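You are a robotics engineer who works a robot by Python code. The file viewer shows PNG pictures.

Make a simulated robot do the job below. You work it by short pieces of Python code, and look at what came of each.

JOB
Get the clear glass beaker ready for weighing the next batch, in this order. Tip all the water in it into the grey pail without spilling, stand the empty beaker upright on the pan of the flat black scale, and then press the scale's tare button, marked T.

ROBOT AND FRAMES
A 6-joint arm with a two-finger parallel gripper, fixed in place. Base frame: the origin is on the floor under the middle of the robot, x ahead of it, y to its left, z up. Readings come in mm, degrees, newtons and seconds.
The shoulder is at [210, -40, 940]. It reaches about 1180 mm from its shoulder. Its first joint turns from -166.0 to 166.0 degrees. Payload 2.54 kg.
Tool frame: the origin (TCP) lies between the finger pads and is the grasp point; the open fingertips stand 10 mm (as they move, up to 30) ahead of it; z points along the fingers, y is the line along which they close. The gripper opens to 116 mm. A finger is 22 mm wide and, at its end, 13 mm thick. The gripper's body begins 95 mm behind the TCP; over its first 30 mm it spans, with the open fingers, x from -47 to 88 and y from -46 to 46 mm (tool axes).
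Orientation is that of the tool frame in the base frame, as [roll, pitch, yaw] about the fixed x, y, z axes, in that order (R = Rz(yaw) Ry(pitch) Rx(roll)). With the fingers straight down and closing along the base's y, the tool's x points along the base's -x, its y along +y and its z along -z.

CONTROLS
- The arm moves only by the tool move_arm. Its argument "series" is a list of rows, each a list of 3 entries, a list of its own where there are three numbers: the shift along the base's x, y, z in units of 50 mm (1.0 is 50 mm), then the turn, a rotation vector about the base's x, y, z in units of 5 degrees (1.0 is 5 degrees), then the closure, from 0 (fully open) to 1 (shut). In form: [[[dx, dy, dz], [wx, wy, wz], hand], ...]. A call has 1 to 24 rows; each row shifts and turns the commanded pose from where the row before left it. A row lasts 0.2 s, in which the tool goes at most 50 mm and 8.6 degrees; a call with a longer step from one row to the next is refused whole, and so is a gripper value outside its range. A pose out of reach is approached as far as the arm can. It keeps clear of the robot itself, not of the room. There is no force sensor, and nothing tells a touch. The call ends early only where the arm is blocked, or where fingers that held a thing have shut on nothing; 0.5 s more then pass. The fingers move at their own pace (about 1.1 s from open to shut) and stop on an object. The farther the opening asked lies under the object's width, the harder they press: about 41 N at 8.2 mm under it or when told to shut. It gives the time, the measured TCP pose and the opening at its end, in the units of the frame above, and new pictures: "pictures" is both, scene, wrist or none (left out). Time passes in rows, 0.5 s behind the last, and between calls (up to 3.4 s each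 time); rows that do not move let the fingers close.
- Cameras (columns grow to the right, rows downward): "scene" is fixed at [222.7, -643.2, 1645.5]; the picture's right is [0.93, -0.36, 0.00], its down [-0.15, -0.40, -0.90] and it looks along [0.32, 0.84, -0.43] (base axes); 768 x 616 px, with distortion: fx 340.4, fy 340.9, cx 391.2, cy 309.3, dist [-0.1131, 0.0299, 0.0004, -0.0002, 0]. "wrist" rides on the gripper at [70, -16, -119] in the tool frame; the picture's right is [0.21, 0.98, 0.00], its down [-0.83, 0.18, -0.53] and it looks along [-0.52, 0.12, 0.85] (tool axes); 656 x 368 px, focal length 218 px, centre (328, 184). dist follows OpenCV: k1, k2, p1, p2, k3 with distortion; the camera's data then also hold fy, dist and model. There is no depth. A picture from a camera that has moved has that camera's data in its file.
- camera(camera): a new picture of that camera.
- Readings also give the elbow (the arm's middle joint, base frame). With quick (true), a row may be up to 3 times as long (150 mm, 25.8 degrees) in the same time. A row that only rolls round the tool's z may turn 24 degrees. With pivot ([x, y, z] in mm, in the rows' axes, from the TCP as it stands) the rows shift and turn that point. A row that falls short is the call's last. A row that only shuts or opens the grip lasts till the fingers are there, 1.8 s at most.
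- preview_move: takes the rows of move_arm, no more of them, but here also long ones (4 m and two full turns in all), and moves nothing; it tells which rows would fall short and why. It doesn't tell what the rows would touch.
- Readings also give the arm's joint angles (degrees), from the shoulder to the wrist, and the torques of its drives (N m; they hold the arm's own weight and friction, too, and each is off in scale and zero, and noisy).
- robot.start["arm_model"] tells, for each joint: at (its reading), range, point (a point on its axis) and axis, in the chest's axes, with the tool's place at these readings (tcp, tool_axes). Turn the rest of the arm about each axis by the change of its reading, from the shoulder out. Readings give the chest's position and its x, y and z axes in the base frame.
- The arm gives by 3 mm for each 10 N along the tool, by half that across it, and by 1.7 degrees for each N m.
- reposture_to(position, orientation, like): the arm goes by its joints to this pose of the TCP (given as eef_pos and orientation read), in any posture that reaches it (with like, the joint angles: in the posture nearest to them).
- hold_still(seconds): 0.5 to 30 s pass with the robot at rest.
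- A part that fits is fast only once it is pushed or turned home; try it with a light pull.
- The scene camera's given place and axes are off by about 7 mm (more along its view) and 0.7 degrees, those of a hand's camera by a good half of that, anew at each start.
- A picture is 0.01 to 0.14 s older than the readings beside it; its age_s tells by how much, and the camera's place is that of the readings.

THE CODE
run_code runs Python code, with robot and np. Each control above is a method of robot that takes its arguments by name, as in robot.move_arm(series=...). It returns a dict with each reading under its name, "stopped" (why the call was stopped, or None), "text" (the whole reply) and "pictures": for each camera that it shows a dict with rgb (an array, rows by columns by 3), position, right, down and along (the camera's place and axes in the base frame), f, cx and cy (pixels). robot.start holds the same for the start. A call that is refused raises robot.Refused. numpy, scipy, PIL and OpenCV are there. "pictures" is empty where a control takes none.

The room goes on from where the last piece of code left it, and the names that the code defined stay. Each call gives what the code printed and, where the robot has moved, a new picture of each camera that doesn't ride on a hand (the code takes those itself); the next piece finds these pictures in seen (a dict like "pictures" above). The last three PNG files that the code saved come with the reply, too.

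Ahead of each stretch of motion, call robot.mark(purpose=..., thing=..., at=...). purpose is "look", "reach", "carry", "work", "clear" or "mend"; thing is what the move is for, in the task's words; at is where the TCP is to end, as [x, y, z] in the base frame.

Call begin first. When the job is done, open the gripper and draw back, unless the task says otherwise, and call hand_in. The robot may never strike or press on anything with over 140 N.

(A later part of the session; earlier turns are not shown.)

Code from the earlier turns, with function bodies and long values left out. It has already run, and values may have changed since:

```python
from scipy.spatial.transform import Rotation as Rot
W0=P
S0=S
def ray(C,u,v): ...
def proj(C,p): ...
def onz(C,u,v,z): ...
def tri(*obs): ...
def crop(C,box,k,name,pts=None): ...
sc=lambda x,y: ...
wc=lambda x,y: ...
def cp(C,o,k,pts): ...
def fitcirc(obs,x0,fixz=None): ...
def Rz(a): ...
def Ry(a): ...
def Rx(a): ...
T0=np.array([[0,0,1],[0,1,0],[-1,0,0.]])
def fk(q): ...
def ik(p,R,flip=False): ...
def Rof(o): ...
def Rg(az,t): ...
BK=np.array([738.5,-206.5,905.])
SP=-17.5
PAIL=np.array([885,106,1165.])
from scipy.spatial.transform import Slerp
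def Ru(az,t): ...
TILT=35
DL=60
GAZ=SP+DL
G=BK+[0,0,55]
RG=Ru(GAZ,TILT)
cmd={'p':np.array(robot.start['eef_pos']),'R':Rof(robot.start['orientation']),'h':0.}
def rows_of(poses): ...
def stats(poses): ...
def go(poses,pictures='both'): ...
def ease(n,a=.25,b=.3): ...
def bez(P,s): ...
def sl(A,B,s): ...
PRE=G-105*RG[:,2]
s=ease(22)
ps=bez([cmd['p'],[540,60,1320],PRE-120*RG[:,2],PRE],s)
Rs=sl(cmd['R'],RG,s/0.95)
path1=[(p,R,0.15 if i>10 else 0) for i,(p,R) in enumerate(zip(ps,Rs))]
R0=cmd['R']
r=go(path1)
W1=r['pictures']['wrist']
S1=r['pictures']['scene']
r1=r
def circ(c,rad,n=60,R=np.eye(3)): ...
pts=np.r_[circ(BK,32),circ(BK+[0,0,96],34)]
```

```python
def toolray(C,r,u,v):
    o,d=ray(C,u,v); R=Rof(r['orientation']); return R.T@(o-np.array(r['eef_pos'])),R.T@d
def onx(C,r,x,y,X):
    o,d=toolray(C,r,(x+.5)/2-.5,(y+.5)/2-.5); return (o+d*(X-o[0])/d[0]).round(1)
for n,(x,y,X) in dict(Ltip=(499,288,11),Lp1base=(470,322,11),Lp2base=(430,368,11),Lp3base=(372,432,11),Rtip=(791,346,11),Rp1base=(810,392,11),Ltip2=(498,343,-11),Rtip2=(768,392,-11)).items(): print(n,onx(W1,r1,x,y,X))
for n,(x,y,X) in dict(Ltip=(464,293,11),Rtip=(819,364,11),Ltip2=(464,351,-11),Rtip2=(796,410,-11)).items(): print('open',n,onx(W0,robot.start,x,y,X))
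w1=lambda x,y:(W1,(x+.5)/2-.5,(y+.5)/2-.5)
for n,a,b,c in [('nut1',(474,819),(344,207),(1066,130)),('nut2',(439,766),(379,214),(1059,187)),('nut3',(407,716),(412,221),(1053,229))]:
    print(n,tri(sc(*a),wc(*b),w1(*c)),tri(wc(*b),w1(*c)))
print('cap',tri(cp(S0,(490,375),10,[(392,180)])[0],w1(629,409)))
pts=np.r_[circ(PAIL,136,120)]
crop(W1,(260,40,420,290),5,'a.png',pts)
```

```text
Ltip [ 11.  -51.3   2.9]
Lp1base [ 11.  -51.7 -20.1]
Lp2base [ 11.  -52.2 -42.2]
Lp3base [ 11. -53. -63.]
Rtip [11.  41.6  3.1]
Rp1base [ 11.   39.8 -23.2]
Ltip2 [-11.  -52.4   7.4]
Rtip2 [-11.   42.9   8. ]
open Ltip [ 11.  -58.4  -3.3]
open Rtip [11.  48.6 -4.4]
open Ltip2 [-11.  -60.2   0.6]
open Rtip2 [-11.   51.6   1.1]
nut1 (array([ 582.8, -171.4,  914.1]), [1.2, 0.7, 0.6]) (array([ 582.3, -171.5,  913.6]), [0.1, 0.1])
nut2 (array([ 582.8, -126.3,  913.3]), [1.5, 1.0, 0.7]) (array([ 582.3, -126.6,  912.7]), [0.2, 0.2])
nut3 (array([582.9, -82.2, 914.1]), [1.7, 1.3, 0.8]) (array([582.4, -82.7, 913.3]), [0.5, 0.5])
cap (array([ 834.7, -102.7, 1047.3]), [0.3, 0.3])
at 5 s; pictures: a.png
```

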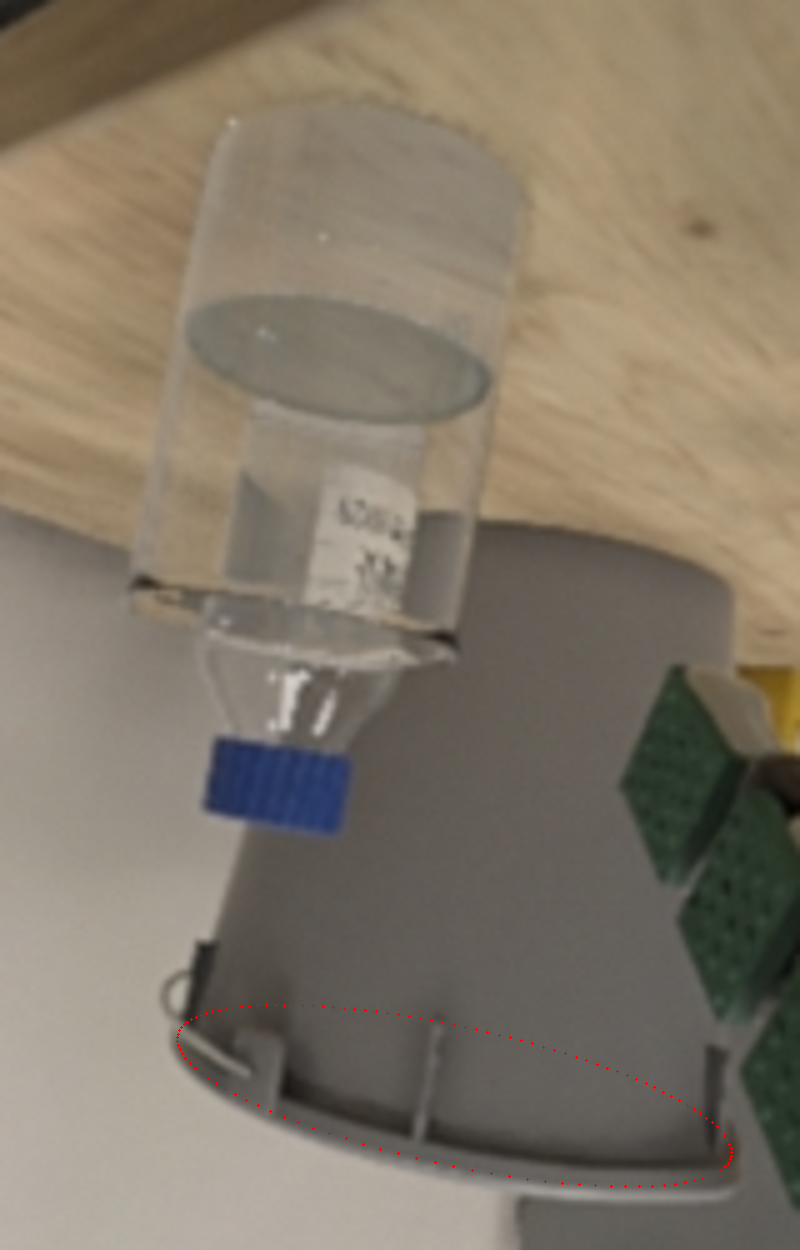

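```python
GP=BK+[0,0,54]-7*RG[:,2]+1.0*RG[:,1]
robot.mark(purpose='reach',thing='clear glass beaker',at=GP.tolist())
s=ease(8,.3,.5)
path=[(cmd['p']+(GP-cmd['p'])*k,RG,0.15) for k in s]+[(GP,RG,1-55/116),(GP,RG,1-55/116)]
stats(path)
r=go(path); r2=r
W2=r['pictures']['wrist']; S2=r['pictures']['scene']
pts=np.r_[circ(BK,32),circ(BK+[0,0,96],34)]
crop(W2,(0,0,656,368),2,'a.png',pts)
crop(S2,(420,350,580,510),6,'b.png',pts)
```

```text
n 10 step [4, 13, 20, 20, 18, 13, 8, 3, 0, 0] turn [0.0, 0.0, 0.0, 0.0, 0.0, 0.0, 0.0, 0.0, 0.0, 0.0]
qmin [ 39.   7. 124.  55.  83. -90.] qmax [ 48.  13. 133.  55.  91. -85.]
clock: 8.5
eef_pos: [732.8, -210.8, 963.6]
orientation: [-180.0, 55.1, -137.4]
grip_width: 69.4
joint angles: [39.2, 12.2, 0.0, 133.1, 54.8, 83.1, -85.3]
joint torques: [-0.71, -19.75, -0.05, -11.56, 1.27, 0.1, 0.07]
elbow: [286.5, -97.5, 1375.3]
joints allow a turn about the tool's z of: [250.0, -80.0]
chest position: [210.5, -1.1, 939.9]
chest axes: [[1.0, 0.0, -0.0007], [0.0, 1.0, 0.001], [0.0007, -0.001, 1.0]]
stopped None err [-0.8 -1.2  0.6] [ 0.07 -0.07  0.1 ]
at 9 s; pictures: scene, a.png, b.png
```

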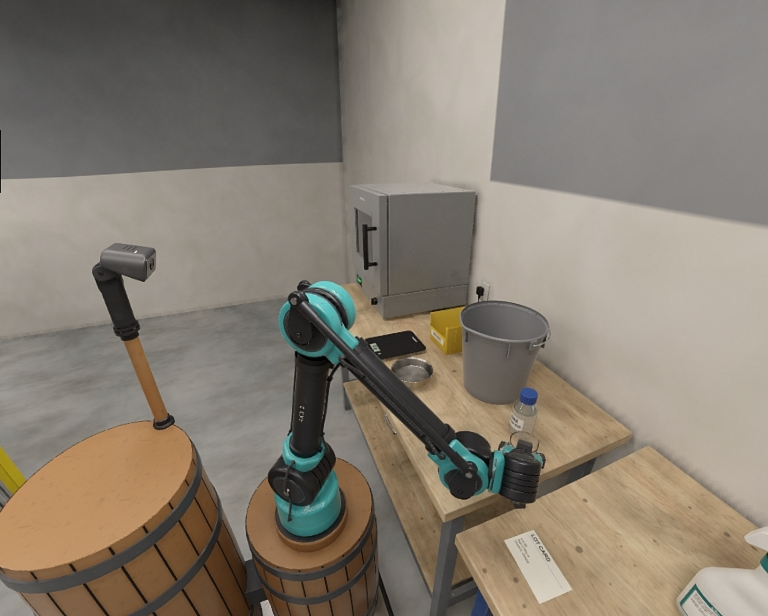

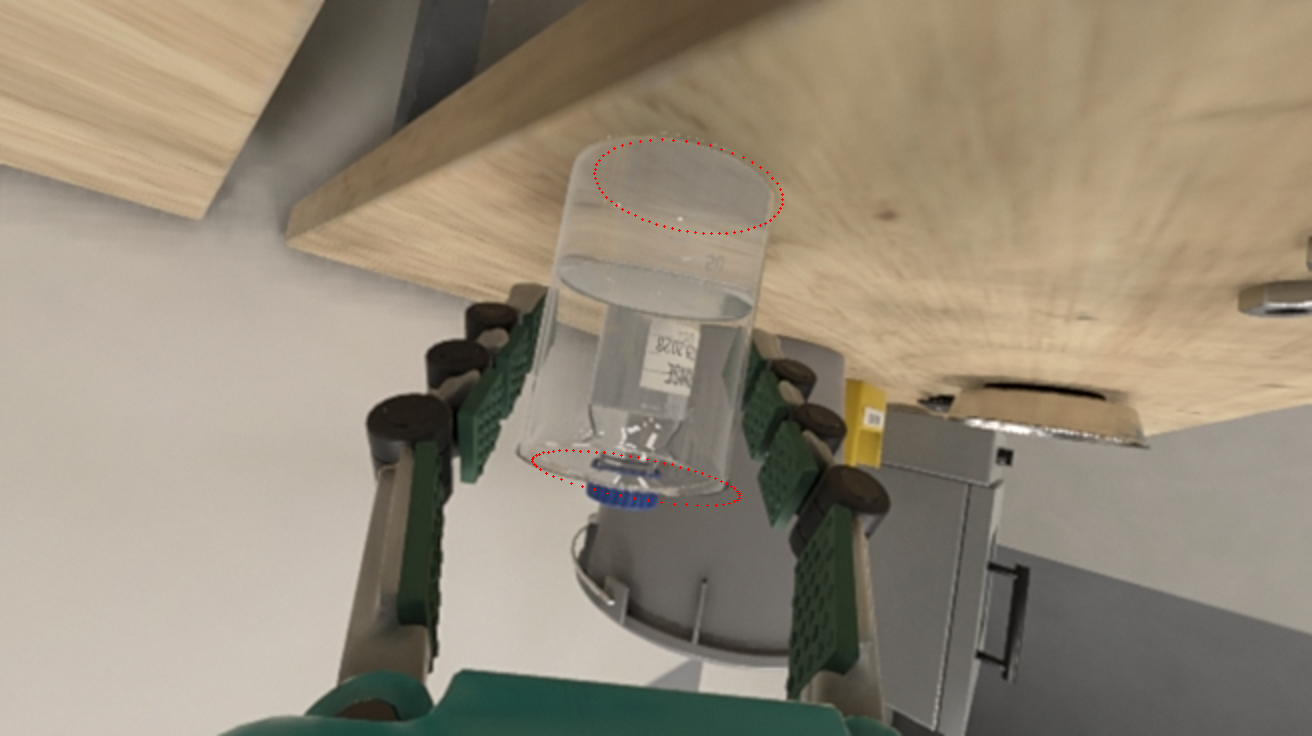

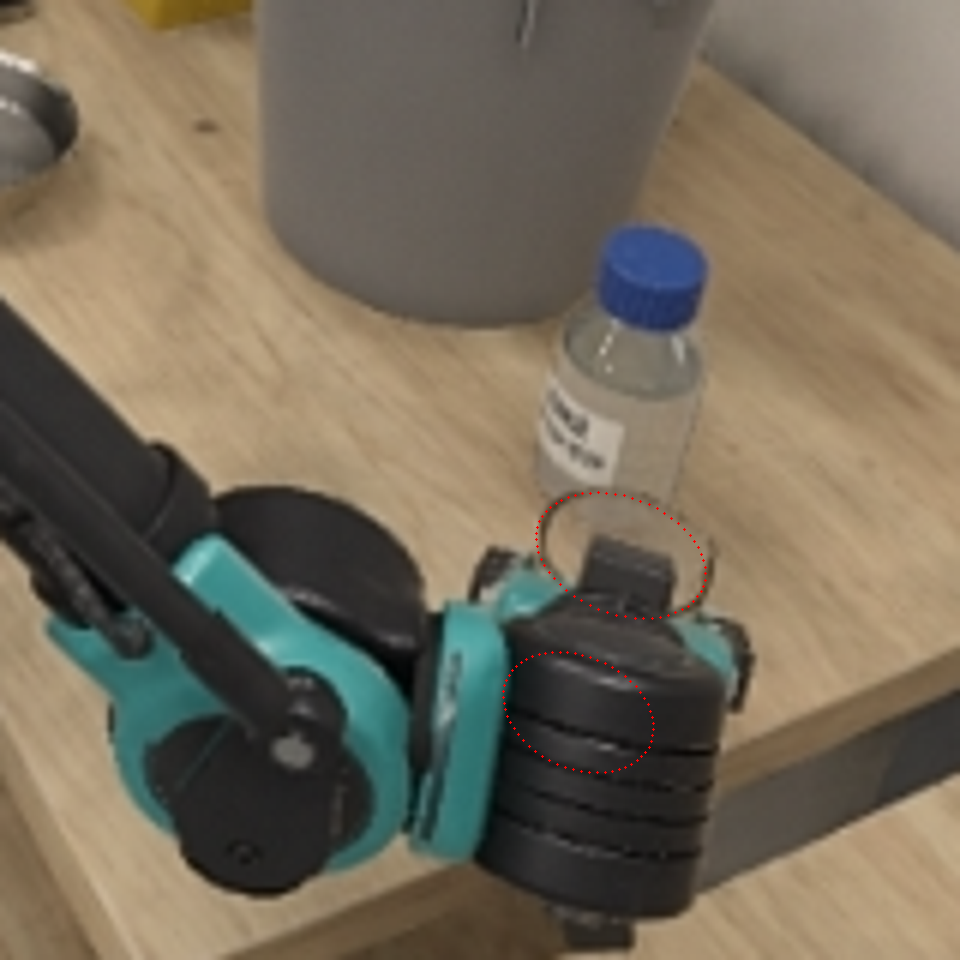

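```python
Rm=Rof(r2['orientation']); pm=np.array(r2['eef_pos'])
Bt=Rm.T@(BK-pm); Bt[1]=0; RBt=RG.T@Rz(SP)     # beaker base and axes in tool frame
print('beaker base in tool',Bt.round(1))
def tool_from_beaker(pt_b,world,Rb):
    R=Rb@RBt.T; return world-R@(Bt+RBt@np.array(pt_b,float)),R
def box(xs,ys,zs,n=6): return np.array([[x,y,z] for x in np.linspace(*xs,n) for y in np.linspace(*ys,n) for z in np.linspace(*zs,n)])
HAND=np.r_[box((-47,88),(-50,50),(-165,-95)),box((-13,13),(-62,-35),(-95,26)),box((-13,13),(35,62),(-95,26)),box((-45,45),(-45,45),(-200,-165))]
BEAK=np.concatenate([circ([0,0,z],36,16) for z in (0,32,64,96)]+[[[44,0,96]]])@RBt.T+Bt
def dpail(P):
    r=np.hypot(P[:,0]-PAIL[0],P[:,1]-PAIL[1]); Q=np.c_[r,P[:,2]]; a=np.array([100,905.]); b=np.array([135,1165.])
    t=np.clip((Q-a)@(b-a)/((b-a)@(b-a)),0,1); return np.linalg.norm(Q-a-t[:,None]*(b-a),axis=1)-6
def dcyl(P,c,rad,top): return np.hypot(np.maximum(0,np.hypot(P[:,0]-c[0],P[:,1]-c[1])-rad),np.maximum(0,P[:,2]-top))
def clear(poses):
    for p,R,h in poses:
        H=p+HAND@R.T; B=p+BEAK@R.T; q=ik(p,R); _,_,e,p4,w=fk(q); A=np.array([p4,w,(e+p4)/2,(e+3*p4)/4]); HB=np.r_[H,B]
        print(p.round(0),q.round(0),'pail h/b/arm %.0f %.0f %.0f'%(dpail(H).min(),dpail(B).min(),dpail(A).min()-75),'bottle %.0f dish %.0f'%(dcyl(HB,(835,-102),35,1050).min(),dcyl(HB,(640,245),76,948).min()))
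HC=cmd['h']; LIP=[43,0,96]; PH=-55; sdir=Rz(PH)[:,0]
def pourpose(th):
    z=np.interp(th,[0,20,40,60,75,90,115],[122,115,95,62,42,28,22])
    p,R=tool_from_beaker(LIP,PAIL-5*sdir+[0,0,z],Rz(PH)@Ry(th)); return p,R,HC
pe,Re,_=pourpose(15)
s=ease(20,.3,.35)
ps=bez([cmd['p'],cmd['p']+[0,0,230],[765,-110,1290],pe],s)
carry=[]
for p,k in zip(ps,s):
    u=np.clip((k-.1)/.9,0,1); v=np.clip((k-.7)/.3,0,1)
    carry.append((p,Rz(SP+(PH-SP)*u)@Ry(15*v*v)@RBt.T,HC))
stats(carry); clear(carry)
ths=[19,26,34,42,49,54,58,61,64,66.5,69,71.5,74,76.5,79,82,85,88,92,97,103,109,113,115]
pour=[pourpose(t) for t in ths]; clear(pour)
print(robot.preview_move(series=rows_of(carry))['text'])
print(robot.preview_move(series=rows_of(carry[3::4]+pour[1::2]))['text'])
```

```text
beaker base in tool [44.   0.  39.4]
n 20 step [4, 11, 18, 25, 32, 39, 42, 42, 42, 42, 42, 42, 42, 39, 33, 27, 21, 15, 9, 3] turn [0.0, 0.0, 0.0, 0.0, 2.3, 2.8, 3.1, 3.1, 3.1, 3.1, 3.1, 3.1, 3.1, 3.3, 3.6, 3.6, 3.3, 2.6, 1.7, 0.6]
qmin [-17. -13.  85.  -1.  37. -85.] qmax [ 39.  12. 133.  55.  83.  19.]
[ 734. -210.  967.] [ 39.  12. 133.  55.  83. -85.] pail h/b/arm 188 187 329 bottle 70 dish 321
[ 734. -210.  977.] [ 39.  11. 131.  55.  83. -85.] pail h/b/arm 187 185 328 bottle 70 dish 321
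[ 734. -209.  995.] [ 39.   9. 128.  55.  83. -85.] pail h/b/arm 184 182 326 bottle 69 dish 322
[ 734. -207. 1020.] [ 39.   7. 124.  55.  83. -85.] pail h/b/arm 179 177 323 bottle 68 dish 325
[ 735. -204. 1051.] [ 38.   4. 119.  54.  81. -83.] pail h/b/arm 169 169 318 bottle 64 dish 330
[ 738. -196. 1089.] [ 37.  -0. 113.  54.  77. -81.] pail h/b/arm 154 157 313 bottle 57 dish 335
[ 742. -183. 1129.] [ 35.  -4. 107.  53.  73. -78.] pail h/b/arm 133 140 306 bottle 50 dish 339
[ 748. -164. 1167.] [ 32.  -7. 101.  52.  68. -74.] pail h/b/arm 107 120 297 bottle 65 dish 343
[ 756. -138. 1199.] [ 28. -10.  96.  50.  63. -69.] pail h/b/arm 84 93 285 bottle 91 dish 344
[ 766. -106. 1225.] [ 22. -12.  92.  46.  56. -62.] pail h/b/arm 67 60 269 bottle 116 dish 340
[ 777.  -69. 1243.] [ 15. -13.  89.  41.  49. -53.] pail h/b/arm 53 29 252 bottle 134 dish 331
[ 790.  -30. 1255.] [  8. -13.  87.  33.  43. -42.] pail h/b/arm 58 25 233 bottle 147 dish 320
[ 802.   10. 1261.] [  1. -12.  86.  22.  38. -27.] pail h/b/arm 65 32 216 bottle 159 dish 310
[ 814.   47. 1264.] [ -5. -10.  86.  12.  37. -13.] pail h/b/arm 66 36 204 bottle 175 dish 300
[ 824.   79. 1263.] [-10.  -8.  85.   5.  37.  -1.] pail h/b/arm 75 49 196 bottle 192 dish 293
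[ 832.  105. 1262.] [-13.  -6.  85.   1.  39.   7.] pail h/b/arm 88 57 192 bottle 208 dish 288
[ 838.  125. 1261.] [-15.  -4.  85.  -1.  40.  13.] pail h/b/arm 82 56 189 bottle 222 dish 285
[ 842.  140. 1259.] [-16.  -3.  85.  -1.  41.  17.] pail h/b/arm 78 52 187 bottle 230 dish 282
[ 845.  148. 1258.] [-17.  -2.  85.  -1.  41.  19.] pail h/b/arm 76 48 186 bottle 234 dish 281
[ 846.  151. 1258.] [-17.  -2.  85.  -1.  41.  19.] pail h/b/arm 76 47 186 bottle 236 dish 280
[ 845.  153. 1260.] [-16.  -1.  84.   4.  43.  18.] pail h/b/arm 81 50 191 bottle 238 dish 283
[ 844.  154. 1261.] [-14.  -0.  83.  12.  45.  15.] pail h/b/arm 85 51 193 bottle 238 dish 282
[ 843.  155. 1261.] [-11.   1.  83.  21.  49.  13.] pail h/b/arm 88 51 194 bottle 240 dish 280
[ 843.  155. 1260.] [-9.  2. 83. 29. 53. 12.] pail h/b/arm 89 49 190 bottle 241 dish 277
[ 843.  155. 1256.] [-7.  3. 84. 35. 57. 12.] pail h/b/arm 82 45 182 bottle 240 dish 272
[ 844.  154. 1253.] [-5.  4. 85. 39. 60. 12.] pail h/b/arm 78 43 174 bottle 237 dish 269
[ 845.  153. 1250.] [-4.  5. 86. 42. 62. 13.] pail h/b/arm 75 40 168 bottle 234 dish 268
[ 845.  152. 1248.] [-3.  5. 87. 45. 64. 13.] pail h/b/arm 72 39 162 bottle 231 dish 267
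[ 846.  151. 1247.] [-2.  6. 88. 47. 65. 14.] pail h/b/arm 70 39 157 bottle 229 dish 267
[ 847.  150. 1246.] [-2.  7. 88. 49. 67. 14.] pail h/b/arm 68 38 153 bottle 227 dish 267
[ 848.  149. 1245.] [-1.  7. 89. 51. 68. 15.] pail h/b/arm 67 38 148 bottle 224 dish 267
[ 848.  148. 1244.] [-0.  8. 90. 52. 70. 16.] pail h/b/arm 65 37 143 bottle 222 dish 267
[ 849.  147. 1243.] [ 0.  8. 90. 54. 71. 17.] pail h/b/arm 64 37 138 bottle 218 dish 268
[ 850.  145. 1242.] [ 1.  9. 91. 56. 72. 18.] pail h/b/arm 62 37 134 bottle 215 dish 268
[ 851.  144. 1242.] [ 1.  9. 92. 58. 74. 19.] pail h/b/arm 61 38 129 bottle 213 dish 267
[ 852.  142. 1241.] [ 2. 10. 93. 60. 75. 20.] pail h/b/arm 60 39 123 bottle 208 dish 267
[ 853.  140. 1241.] [ 3. 11. 94. 62. 76. 21.] pail h/b/arm 59 40 118 bottle 203 dish 267
[ 855.  139. 1240.] [ 3. 11. 94. 64. 78. 22.] pail h/b/arm 59 42 111 bottle 197 dish 267
[ 857.  136. 1240.] [ 4. 12. 96. 67. 80. 24.] pail h/b/arm 58 45 104 bottle 191 dish 268
[ 859.  132. 1242.] [ 5. 14. 97. 70. 82. 27.] pail h/b/arm 54 51 97 bottle 183 dish 272
[ 862.  128. 1244.] [ 6. 15. 99. 74. 84. 31.] pail h/b/arm 44 59 87 bottle 173 dish 276
[ 866.  123. 1245.] [  7.  16. 101.  78.  85.  34.] pail h/b/arm 34 68 78 bottle 162 dish 280
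[ 868.  120. 1245.] [  7.  17. 102.  81.  86.  37.] pail h/b/arm 28 74 72 bottle 154 dish 282
[ 869.  118. 1245.] [  8.  18. 103.  83.  87.  38.] pail h/b/arm 24 77 68 bottle 149 dish 283
every row is in reach
every row is in reach
at 9 s; pictures: scene
```

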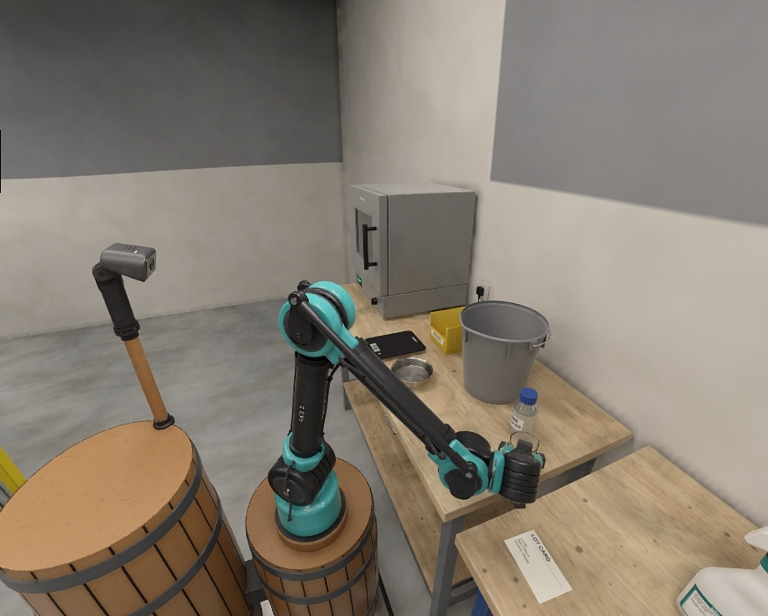

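```python
def pourpose(th):
    z=np.interp(th,[0,20,40,60,75,90,115],[122,113,88,52,32,19,22])
    p,R=tool_from_beaker(LIP,PAIL-5*sdir+[0,0,z],Rz(PH)@Ry(th)); return p,R,HC
pe,Re,_=pourpose(15)
s=ease(21,.3,.35)
ps=bez([cmd['p'],cmd['p']+[0,0,240],[762,-115,1320],pe],s)
carry=[]
for p,k in zip(ps,s):
    u=np.clip((k-.05)/.95,0,1); v=np.clip((k-.7)/.3,0,1)
    carry.append((p,Rz(SP+(PH-SP)*u)@Ry(15*v*v)@RBt.T,HC))
stats(carry)
robot.mark(purpose='carry',thing='clear glass beaker, to the grey pail',at=pe.tolist())
r=go(carry); r3=r
W3=r['pictures']['wrist']; S3=r['pictures']['scene']
def bpts(r):
    R=Rof(r['orientation']); return np.array(r['eef_pos'])+(np.r_[circ([0,0,0],34),circ([0,0,96],35),[LIP]]@RBt.T+Bt)@R.T
pts=np.r_[bpts(r),circ(PAIL,136,120)]
crop(W3,(0,0,656,368),2,'a.png',pts)
crop(S3,(420,210,580,370),6,'b.png',pts)
```

```text
n 21 step [3, 10, 16, 23, 30, 36, 41, 41, 41, 41, 41, 41, 41, 41, 37, 31, 25, 20, 14, 8, 3] turn [0.0, 0.0, 0.0, 1.5, 2.0, 2.4, 2.8, 2.8, 2.8, 2.8, 2.8, 2.8, 2.8, 2.9, 3.2, 3.4, 3.4, 3.0, 2.3, 1.5, 0.5]
qmin [-17. -13.  84.  -1.  37. -85.] qmax [ 39.  12. 133.  55.  83.  19.]
clock: 13.6
eef_pos: [845.9, 153.7, 1257.5]
orientation: [161.2, 45.8, 170.7]
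grip_width: 69.4
joint angles: [-17.2, -1.8, 0.0, 84.8, -1.3, 41.2, 19.0]
joint torques: [0.35, -17.07, -0.04, -18.0, -0.04, -1.83, 0.16]
elbow: [197.2, -40.5, 1383.1]
joints allow a turn about the tool's z of: [150.0, -190.0]
chest position: [210.0, 1.2, 939.7]
chest axes: [[1.0, 0.0, -0.0008], [0.0, 1.0, -0.0001], [0.0008, 0.0001, 1.0]]
stopped None err [0.1 2.4 1.3] [0.03 0.   0.28]
at 14 s; pictures: scene, a.png, b.png
```

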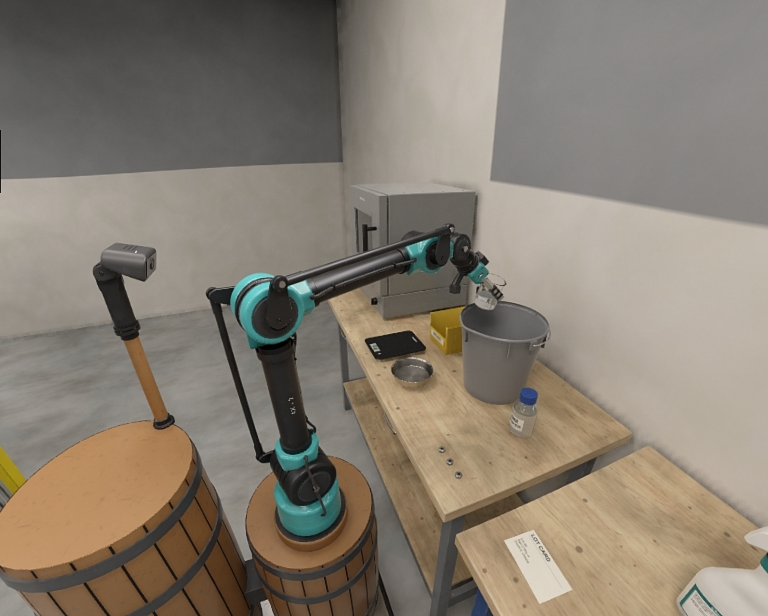

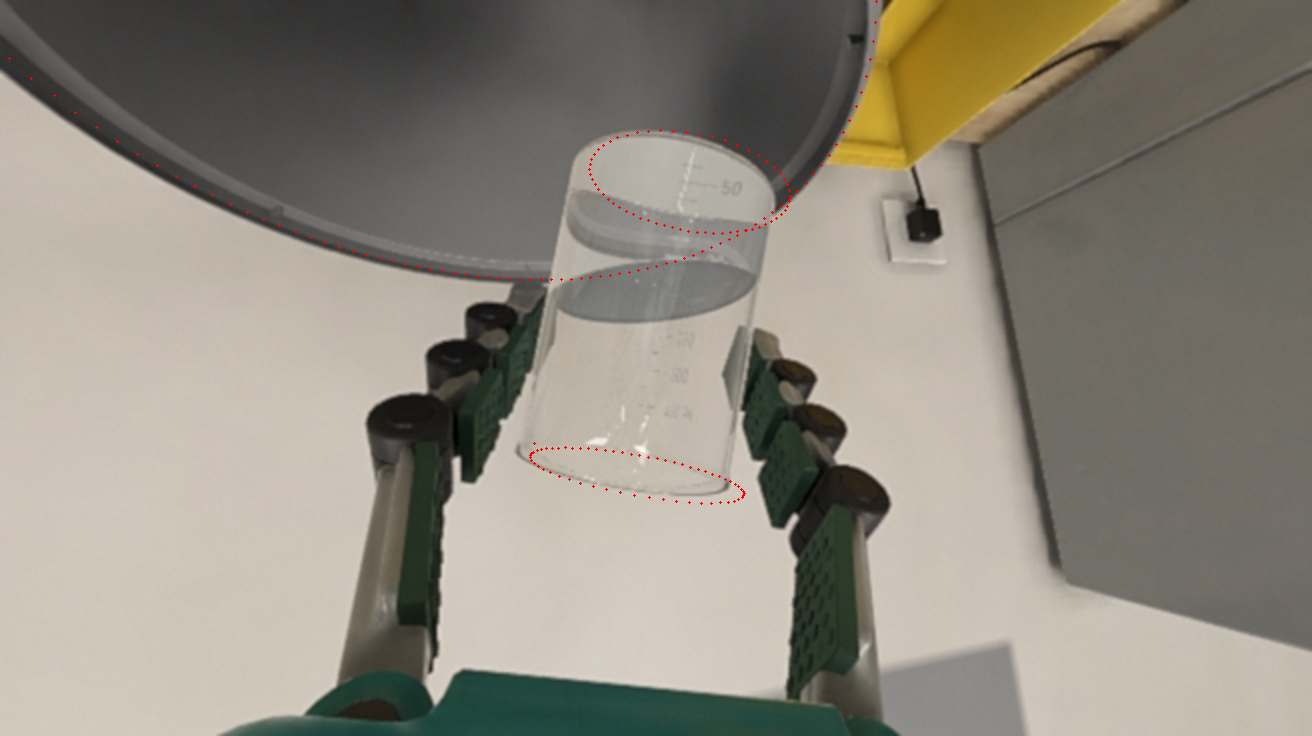

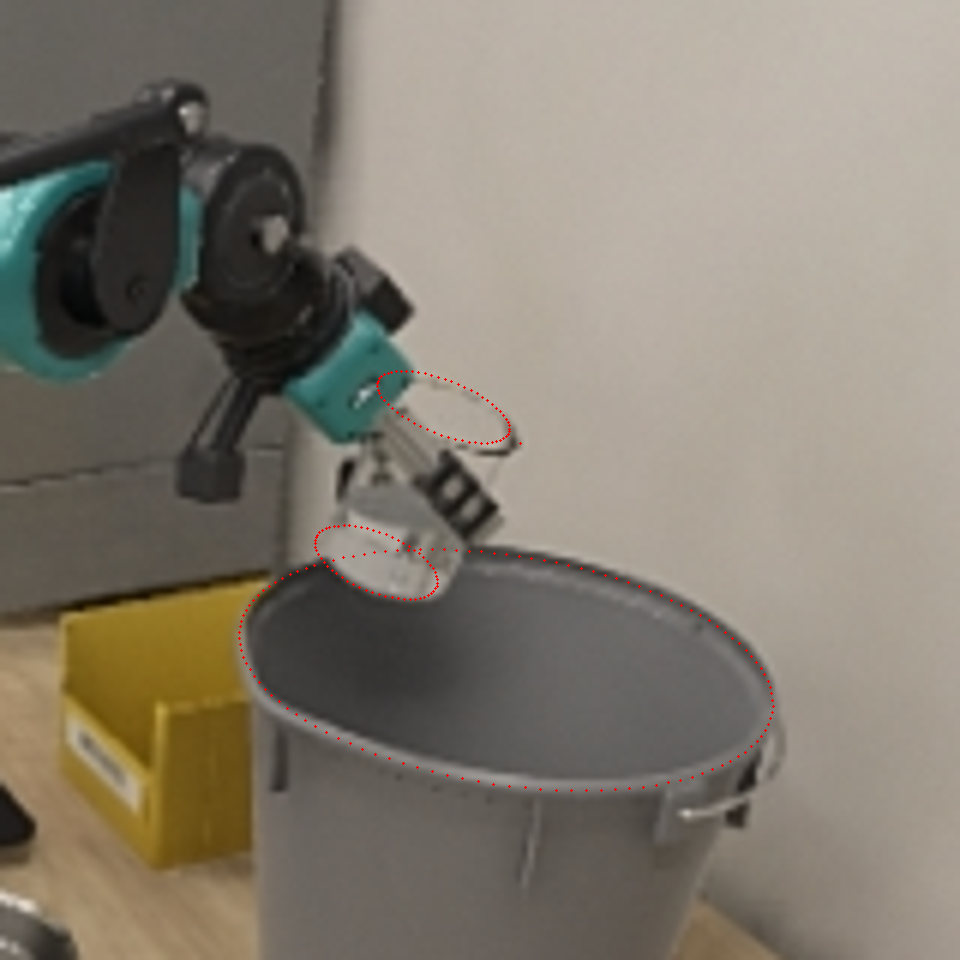

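```python
ths=[19,26,34,42,49,54,58,61,64,66.5,69,71.5,74,76.5,79,82,85,88,92,97,103,109,113,115]
pour=[pourpose(t) for t in ths]; stats(pour)
robot.mark(purpose='work',thing='tip the water from the beaker into the grey pail',at=pour[-1][0].tolist())
r=go(pour); r4=r
W4=r['pictures']['wrist']
r=robot.hold_still(seconds=1.5); print(r['text'])
W5=robot.camera(camera='wrist')['pictures']['wrist']; S5=robot.camera(camera='scene')['pictures']['scene']
crop(W4,(0,0,656,368),2,'a.png')
crop(W5,(0,0,656,368),2,'c.png')
crop(S5,(420,230,600,440),5,'b.png')
```

```text
n 24 step [3, 2, 2, 3, 5, 4, 3, 2, 2, 2, 2, 2, 2, 2, 2, 2, 2, 2, 3, 6, 7, 7, 4, 2] turn [4.0, 7.0, 8.0, 8.0, 7.0, 5.0, 4.0, 3.0, 3.0, 2.5, 2.5, 2.5, 2.5, 2.5, 2.5, 3.0, 3.0, 3.0, 4.0, 5.0, 6.0, 6.0, 4.0, 2.0]
qmin [-16.  -1.  84.   4.  43.  12.] qmax [  8.  18. 103.  83.  87.  38.]
clock: 19.2
eef_pos: [869.1, 117.9, 1246.3]
orientation: [99.3, -37.2, 163.6]
grip_width: 69.4
joint angles: [7.5, 17.4, 0.0, 102.7, 82.5, 86.8, 37.9]
joint torques: [0.15, -25.73, -0.07, -16.03, 2.08, -0.04, 0.09]
elbow: [339.3, -54.7, 1366.5]
joints allow a turn about the tool's z of: [130.0, -210.0]
chest position: [210.2, 0.8, 939.7]
chest axes: [[1.0, 0.0, -0.0009], [0.0, 1.0, 0.0003], [0.0009, -0.0003, 1.0]]
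stopped None err [ 0.1 -0.4  1.4] [-0.02 -0.11 -0.06]
clock: 20.9
eef_pos: [869.1, 118.0, 1246.3]
orientation: [99.3, -37.2, 163.6]
grip_width: 69.4
joint angles: [7.5, 17.4, 0.0, 102.7, 82.5, 86.8, 37.8]
joint torques: [0.28, -25.5, -0.07, -16.11, 2.13, -0.02, 0.15]
elbow: [339.3, -54.7, 1366.5]
chest position: [210.2, 0.8, 939.7]
chest axes: [[1.0, 0.0, -0.0009], [0.0, 1.0, 0.0003], [0.0009, -0.0003, 1.0]]
at 21 s; pictures: scene, a.png, c.png, b.png
```

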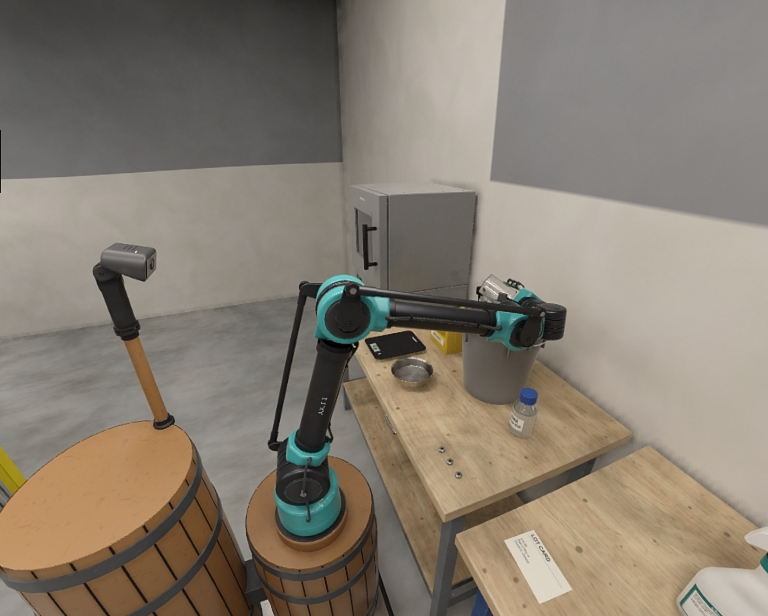

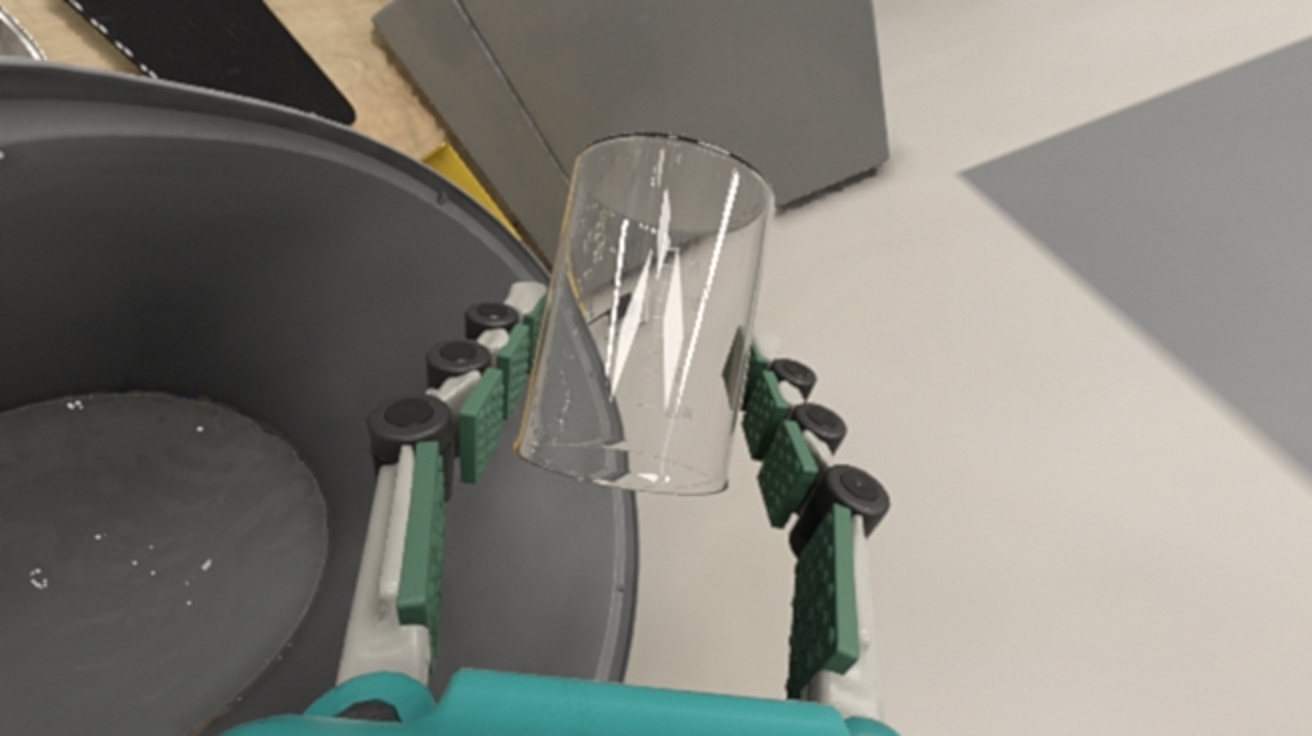

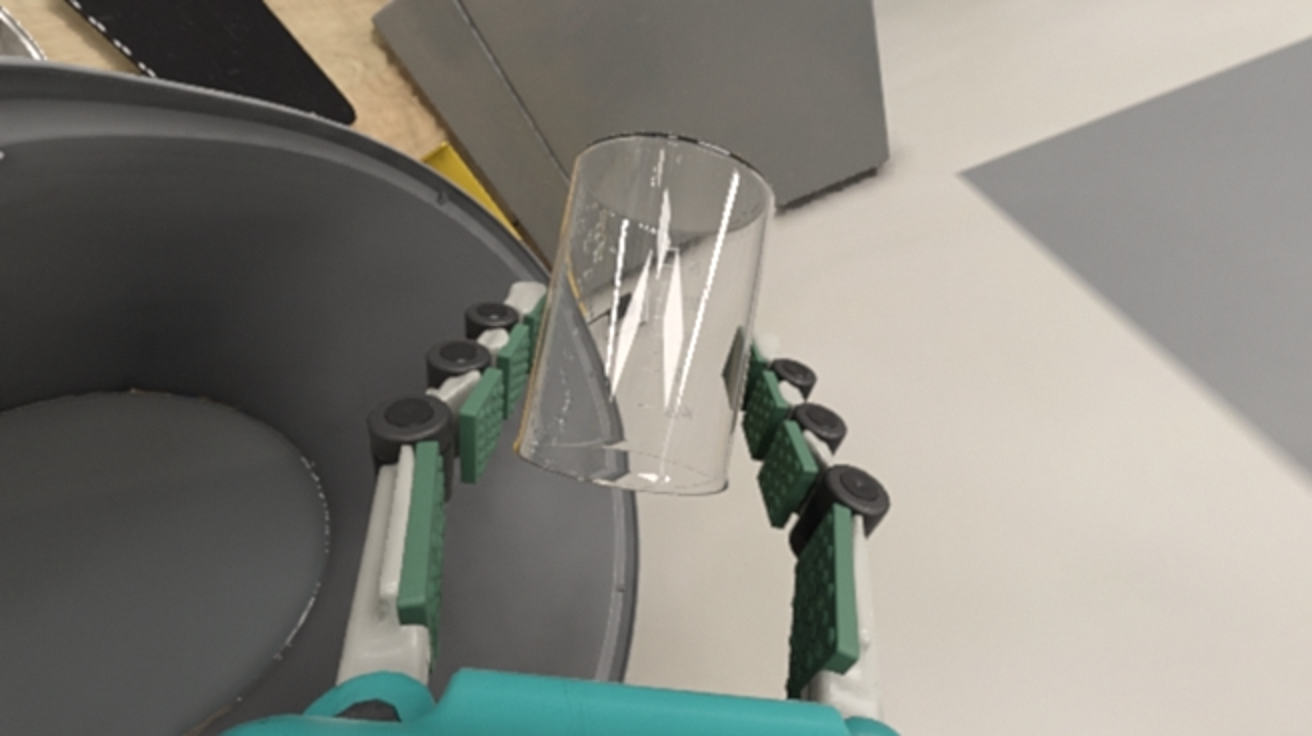

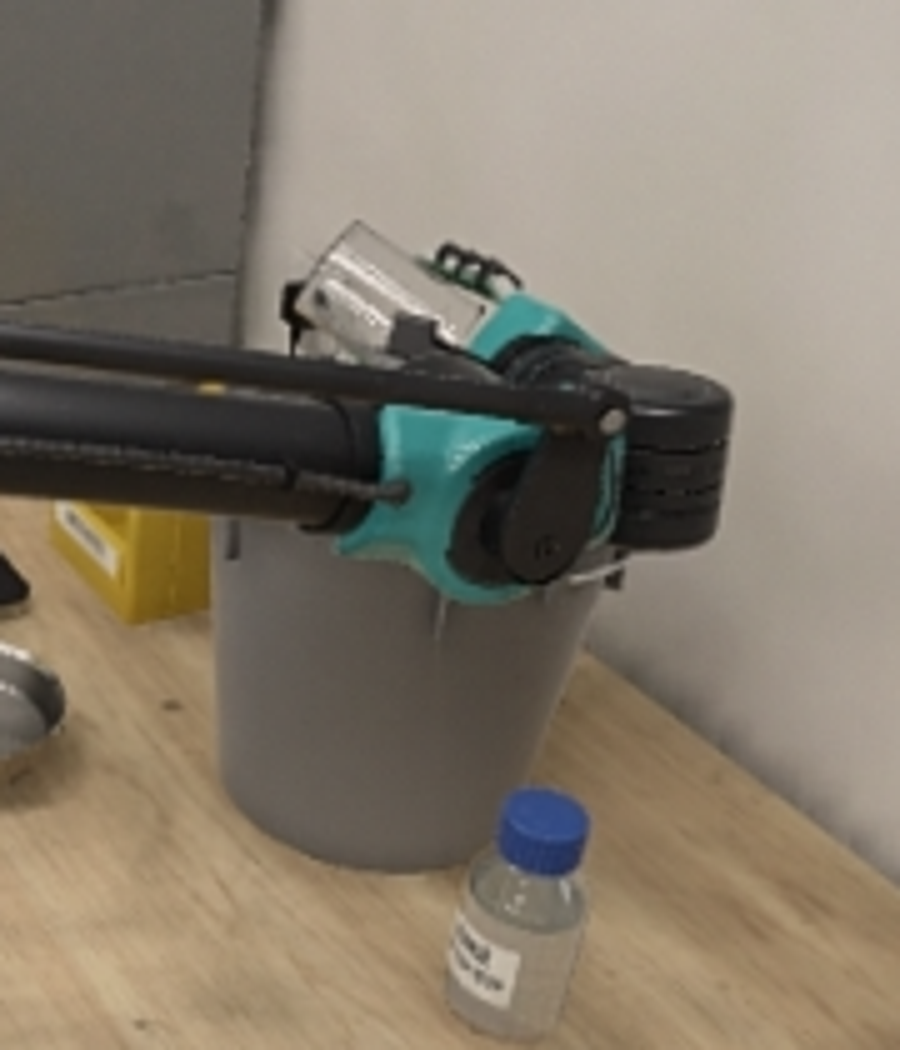

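```python
PAZ=20; PL=np.array([672,461,925.])
RbP=Rz(PAZ-DL)
pa,RP=tool_from_beaker([0,0,0],PL+[0,0,35],RbP)
n=24
th=np.r_[115*(1-ease(17,.15,.2)),np.zeros(7)]
k=np.r_[np.zeros(7),ease(17,.25,.35)]
p60=pourpose(th[6])[0]
ps=bez([p60,[790,290,1310],pa+[0,0,220],pa],k)
back=[]
for i in range(n):
    if i<7: back.append(pourpose(th[i]))
    else: back.append((ps[i],Rz(PH+(PAZ-DL-PH)*k[i])@Ry(th[i])@RBt.T,HC))
stats(back); clear(back); print(robot.preview_move(series=rows_of(back))['text'])
w5=lambda x,y:(W5,(x+.5)/2-.5,(y+.5)/2-.5)
print('bin',tri(sc(427,232),wc(662,455)),tri(sc(362,172),wc(753,467)),tri(sc(420,338),wc(664,408)))
print('oven corner',tri(sc(175,195),w5(380,40)))
```

```text
n 24 step [2, 5, 9, 9, 7, 6, 6, 5, 15, 25, 35, 43, 43, 43, 43, 43, 43, 43, 40, 32, 25, 18, 11, 4] turn [1.6, 4.8, 8.0, 8.2, 8.2, 8.2, 8.2, 8.2, 8.2, 8.2, 8.2, 8.3, 8.3, 8.3, 6.1, 3.8, 1.7, 1.3, 1.2, 1.0, 0.7, 0.5, 0.3, 0.1]
qmin [-58.  -2.  83. -43.  43.  13.] qmax [  7.  17. 124.  81.  87.  56.]
[ 868.  120. 1244.] [  7.  17. 102.  81.  87.  37.] pail h/b/arm 26 74 71 bottle 152 dish 281
[ 865.  123. 1242.] [  7.  16. 101.  78.  85.  34.] pail h/b/arm 33 66 77 bottle 160 dish 278
[ 861.  130. 1238.] [ 6. 14. 99. 73. 83. 29.] pail h/b/arm 43 52 87 bottle 172 dish 270
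[ 857.  136. 1232.] [ 4. 13. 97. 67. 80. 25.] pail h/b/arm 51 40 96 bottle 183 dish 261
[ 853.  141. 1232.] [ 3. 11. 95. 61. 76. 21.] pail h/b/arm 57 34 110 bottle 196 dish 259
[ 850.  145. 1232.] [ 1.  9. 92. 56. 72. 17.] pail h/b/arm 61 32 125 bottle 208 dish 259
[ 847.  149. 1235.] [-1.  7. 90. 50. 68. 15.] pail h/b/arm 65 32 141 bottle 218 dish 258
[ 846.  154. 1238.] [-4.  5. 88. 44. 63. 13.] pail h/b/arm 69 32 153 bottle 225 dish 257
[ 840.  166. 1244.] [-7.  3. 86. 37. 58. 13.] pail h/b/arm 65 28 167 bottle 240 dish 258
[ 830.  188. 1252.] [-12.   2.  84.  29.  53.  14.] pail h/b/arm 57 21 182 bottle 263 dish 259
[ 815.  219. 1260.] [-18.  -0.  83.  18.  48.  19.] pail h/b/arm 48 18 197 bottle 291 dish 260
[ 795.  256. 1264.] [-26.  -1.  83.   5.  44.  26.] pail h/b/arm 43 38 212 bottle 324 dish 258
[ 774.  293. 1261.] [-33.  -2.  84. -10.  43.  36.] pail h/b/arm 55 65 227 bottle 355 dish 254
[ 752.  329. 1251.] [-40.  -2.  87. -24.  44.  44.] pail h/b/arm 78 95 244 bottle 384 dish 245
[ 731.  362. 1234.] [-46.  -1.  90. -34.  47.  50.] pail h/b/arm 104 125 260 bottle 410 dish 230
[ 712.  392. 1210.] [-51.  -0.  95. -40.  49.  53.] pail h/b/arm 131 157 273 bottle 433 dish 211
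[ 695.  416. 1180.] [-54.   1.  99. -42.  51.  55.] pail h/b/arm 156 186 282 bottle 452 dish 187
[ 682.  436. 1144.] [-56.   3. 105. -43.  51.  56.] pail h/b/arm 181 203 285 bottle 467 dish 162
[ 673.  448. 1107.] [-58.   5. 110. -43.  51.  56.] pail h/b/arm 201 219 286 bottle 478 dish 140
[ 668.  454. 1076.] [-58.   6. 115. -42.  51.  55.] pail h/b/arm 213 231 285 bottle 484 dish 124
[ 666.  457. 1051.] [-58.   8. 119. -42.  51.  55.] pail h/b/arm 220 238 283 bottle 487 dish 110
[ 666.  458. 1033.] [-58.   9. 121. -42.  50.  54.] pail h/b/arm 224 242 282 bottle 488 dish 97
[ 665.  459. 1022.] [-58.  10. 123. -41.  50.  54.] pail h/b/arm 226 244 282 bottle 488 dish 90
[ 665.  459. 1019.] [-58.  10. 124. -41.  50.  54.] pail h/b/arm 226 244 281 bottle 488 dish 87
every row is in reach
bin (array([ 817.1,  325.1, 1038.4]), [2.4, 2.4]) (array([ 823.8,  475.7, 1028.7]), [0.2, 0.2]) (array([821.9, 331.2, 915. ]), [1.1, 1.1])
oven corner (array([703.1, 708.8, 906.4]), [6.3, 6.3])
at 21 s; pictures: scene
```

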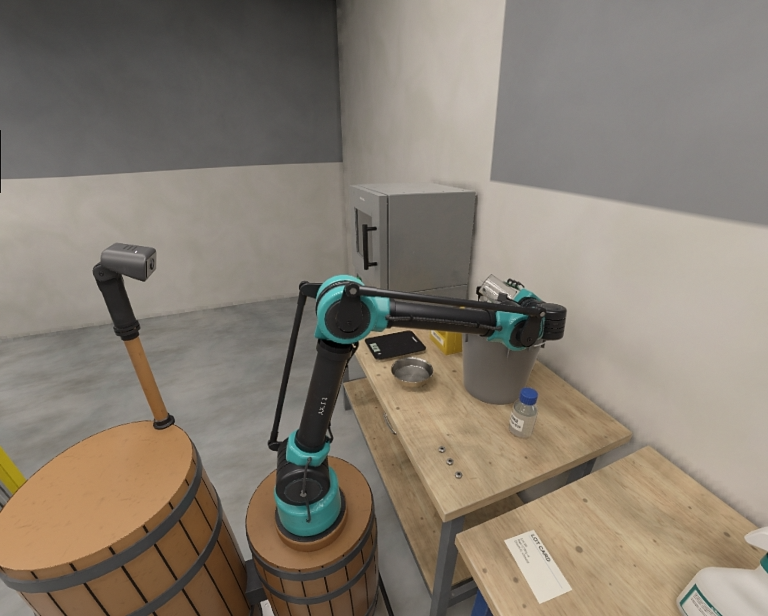

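```python
PAZ=30; RbP=Rz(PAZ-DL)
pa,RP=tool_from_beaker([0,0,0],PL+[0,0,25],RbP)
ps=bez([p60+[0,0,14],[792,285,1330],pa+[0,0,230],pa],k)
back=[]
for i in range(n):
    if i<7: p,R,h=pourpose(th[i]); back.append((p+[0,0,[1,3,7,13,14,14,14][i]],R,h))
    else: back.append((ps[i],Rz(PH+(PAZ-DL-PH)*k[i])@Ry(th[i])@RBt.T,HC))
stats(back); mc=min(dpail(p+np.r_[HAND,BEAK]@R.T).min() for p,R,h in back[2:]); print('clear',mc); assert mc>25
robot.mark(purpose='carry',thing='empty beaker, onto the pan of the scale',at=(pa-[0,0,25]).tolist())
r=go(back); r6=r
W6=r['pictures']['wrist']; S6=r['pictures']['scene']
def rect(x0,x1,y0,y1,z,n=40): 
    a=np.linspace(0,1,n); return np.array([[x0+(x1-x0)*t,y,z] for t in a for y in (y0,y1)]+[[x,y0+(y1-y0)*t,z] for t in a for x in (x0,x1)])
pts=np.r_[rect(547,762,380,543,925)]
crop(W6,(0,0,656,368),2,'a.png',pts)
crop(S6,(330,240,570,450),5,'b.png')
```

```text
n 24 step [2, 5, 8, 7, 6, 6, 6, 5, 16, 26, 36, 44, 44, 44, 44, 44, 44, 44, 41, 33, 26, 19, 11, 4] turn [1.6, 4.8, 8.0, 8.2, 8.2, 8.2, 8.2, 8.2, 8.2, 8.3, 8.3, 8.4, 8.4, 8.4, 6.4, 4.2, 2.4, 2.1, 1.9, 1.6, 1.2, 0.9, 0.5, 0.2]
qmin [-55.  -3.  81. -36.  42.  12.] qmax [  7.  17. 126.  81.  87.  46.]
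clear 33.900590641271734
clock: 26.5
eef_pos: [666.7, 456.9, 1009.2]
orientation: [179.7, 55.0, -149.9]
grip_width: 69.4
joint angles: [-54.4, 8.4, 0.0, 125.5, -30.3, 41.6, 38.1]
joint torques: [0.51, -20.0, -0.01, -15.21, -0.65, -1.43, 0.11]
elbow: [248.8, 15.1, 1381.0]
joints allow a turn about the tool's z of: [130.0, -210.0]
chest position: [210.4, 1.0, 937.8]
chest axes: [[1.0, 0.0, -0.0007], [0.0, 1.0, -0.0007], [0.0007, 0.0007, 1.0]]
stopped None err [ 0.8 -0.6  0.6] [0.15 0.09 0.35]
at 27 s; pictures: scene, a.png, b.png
```

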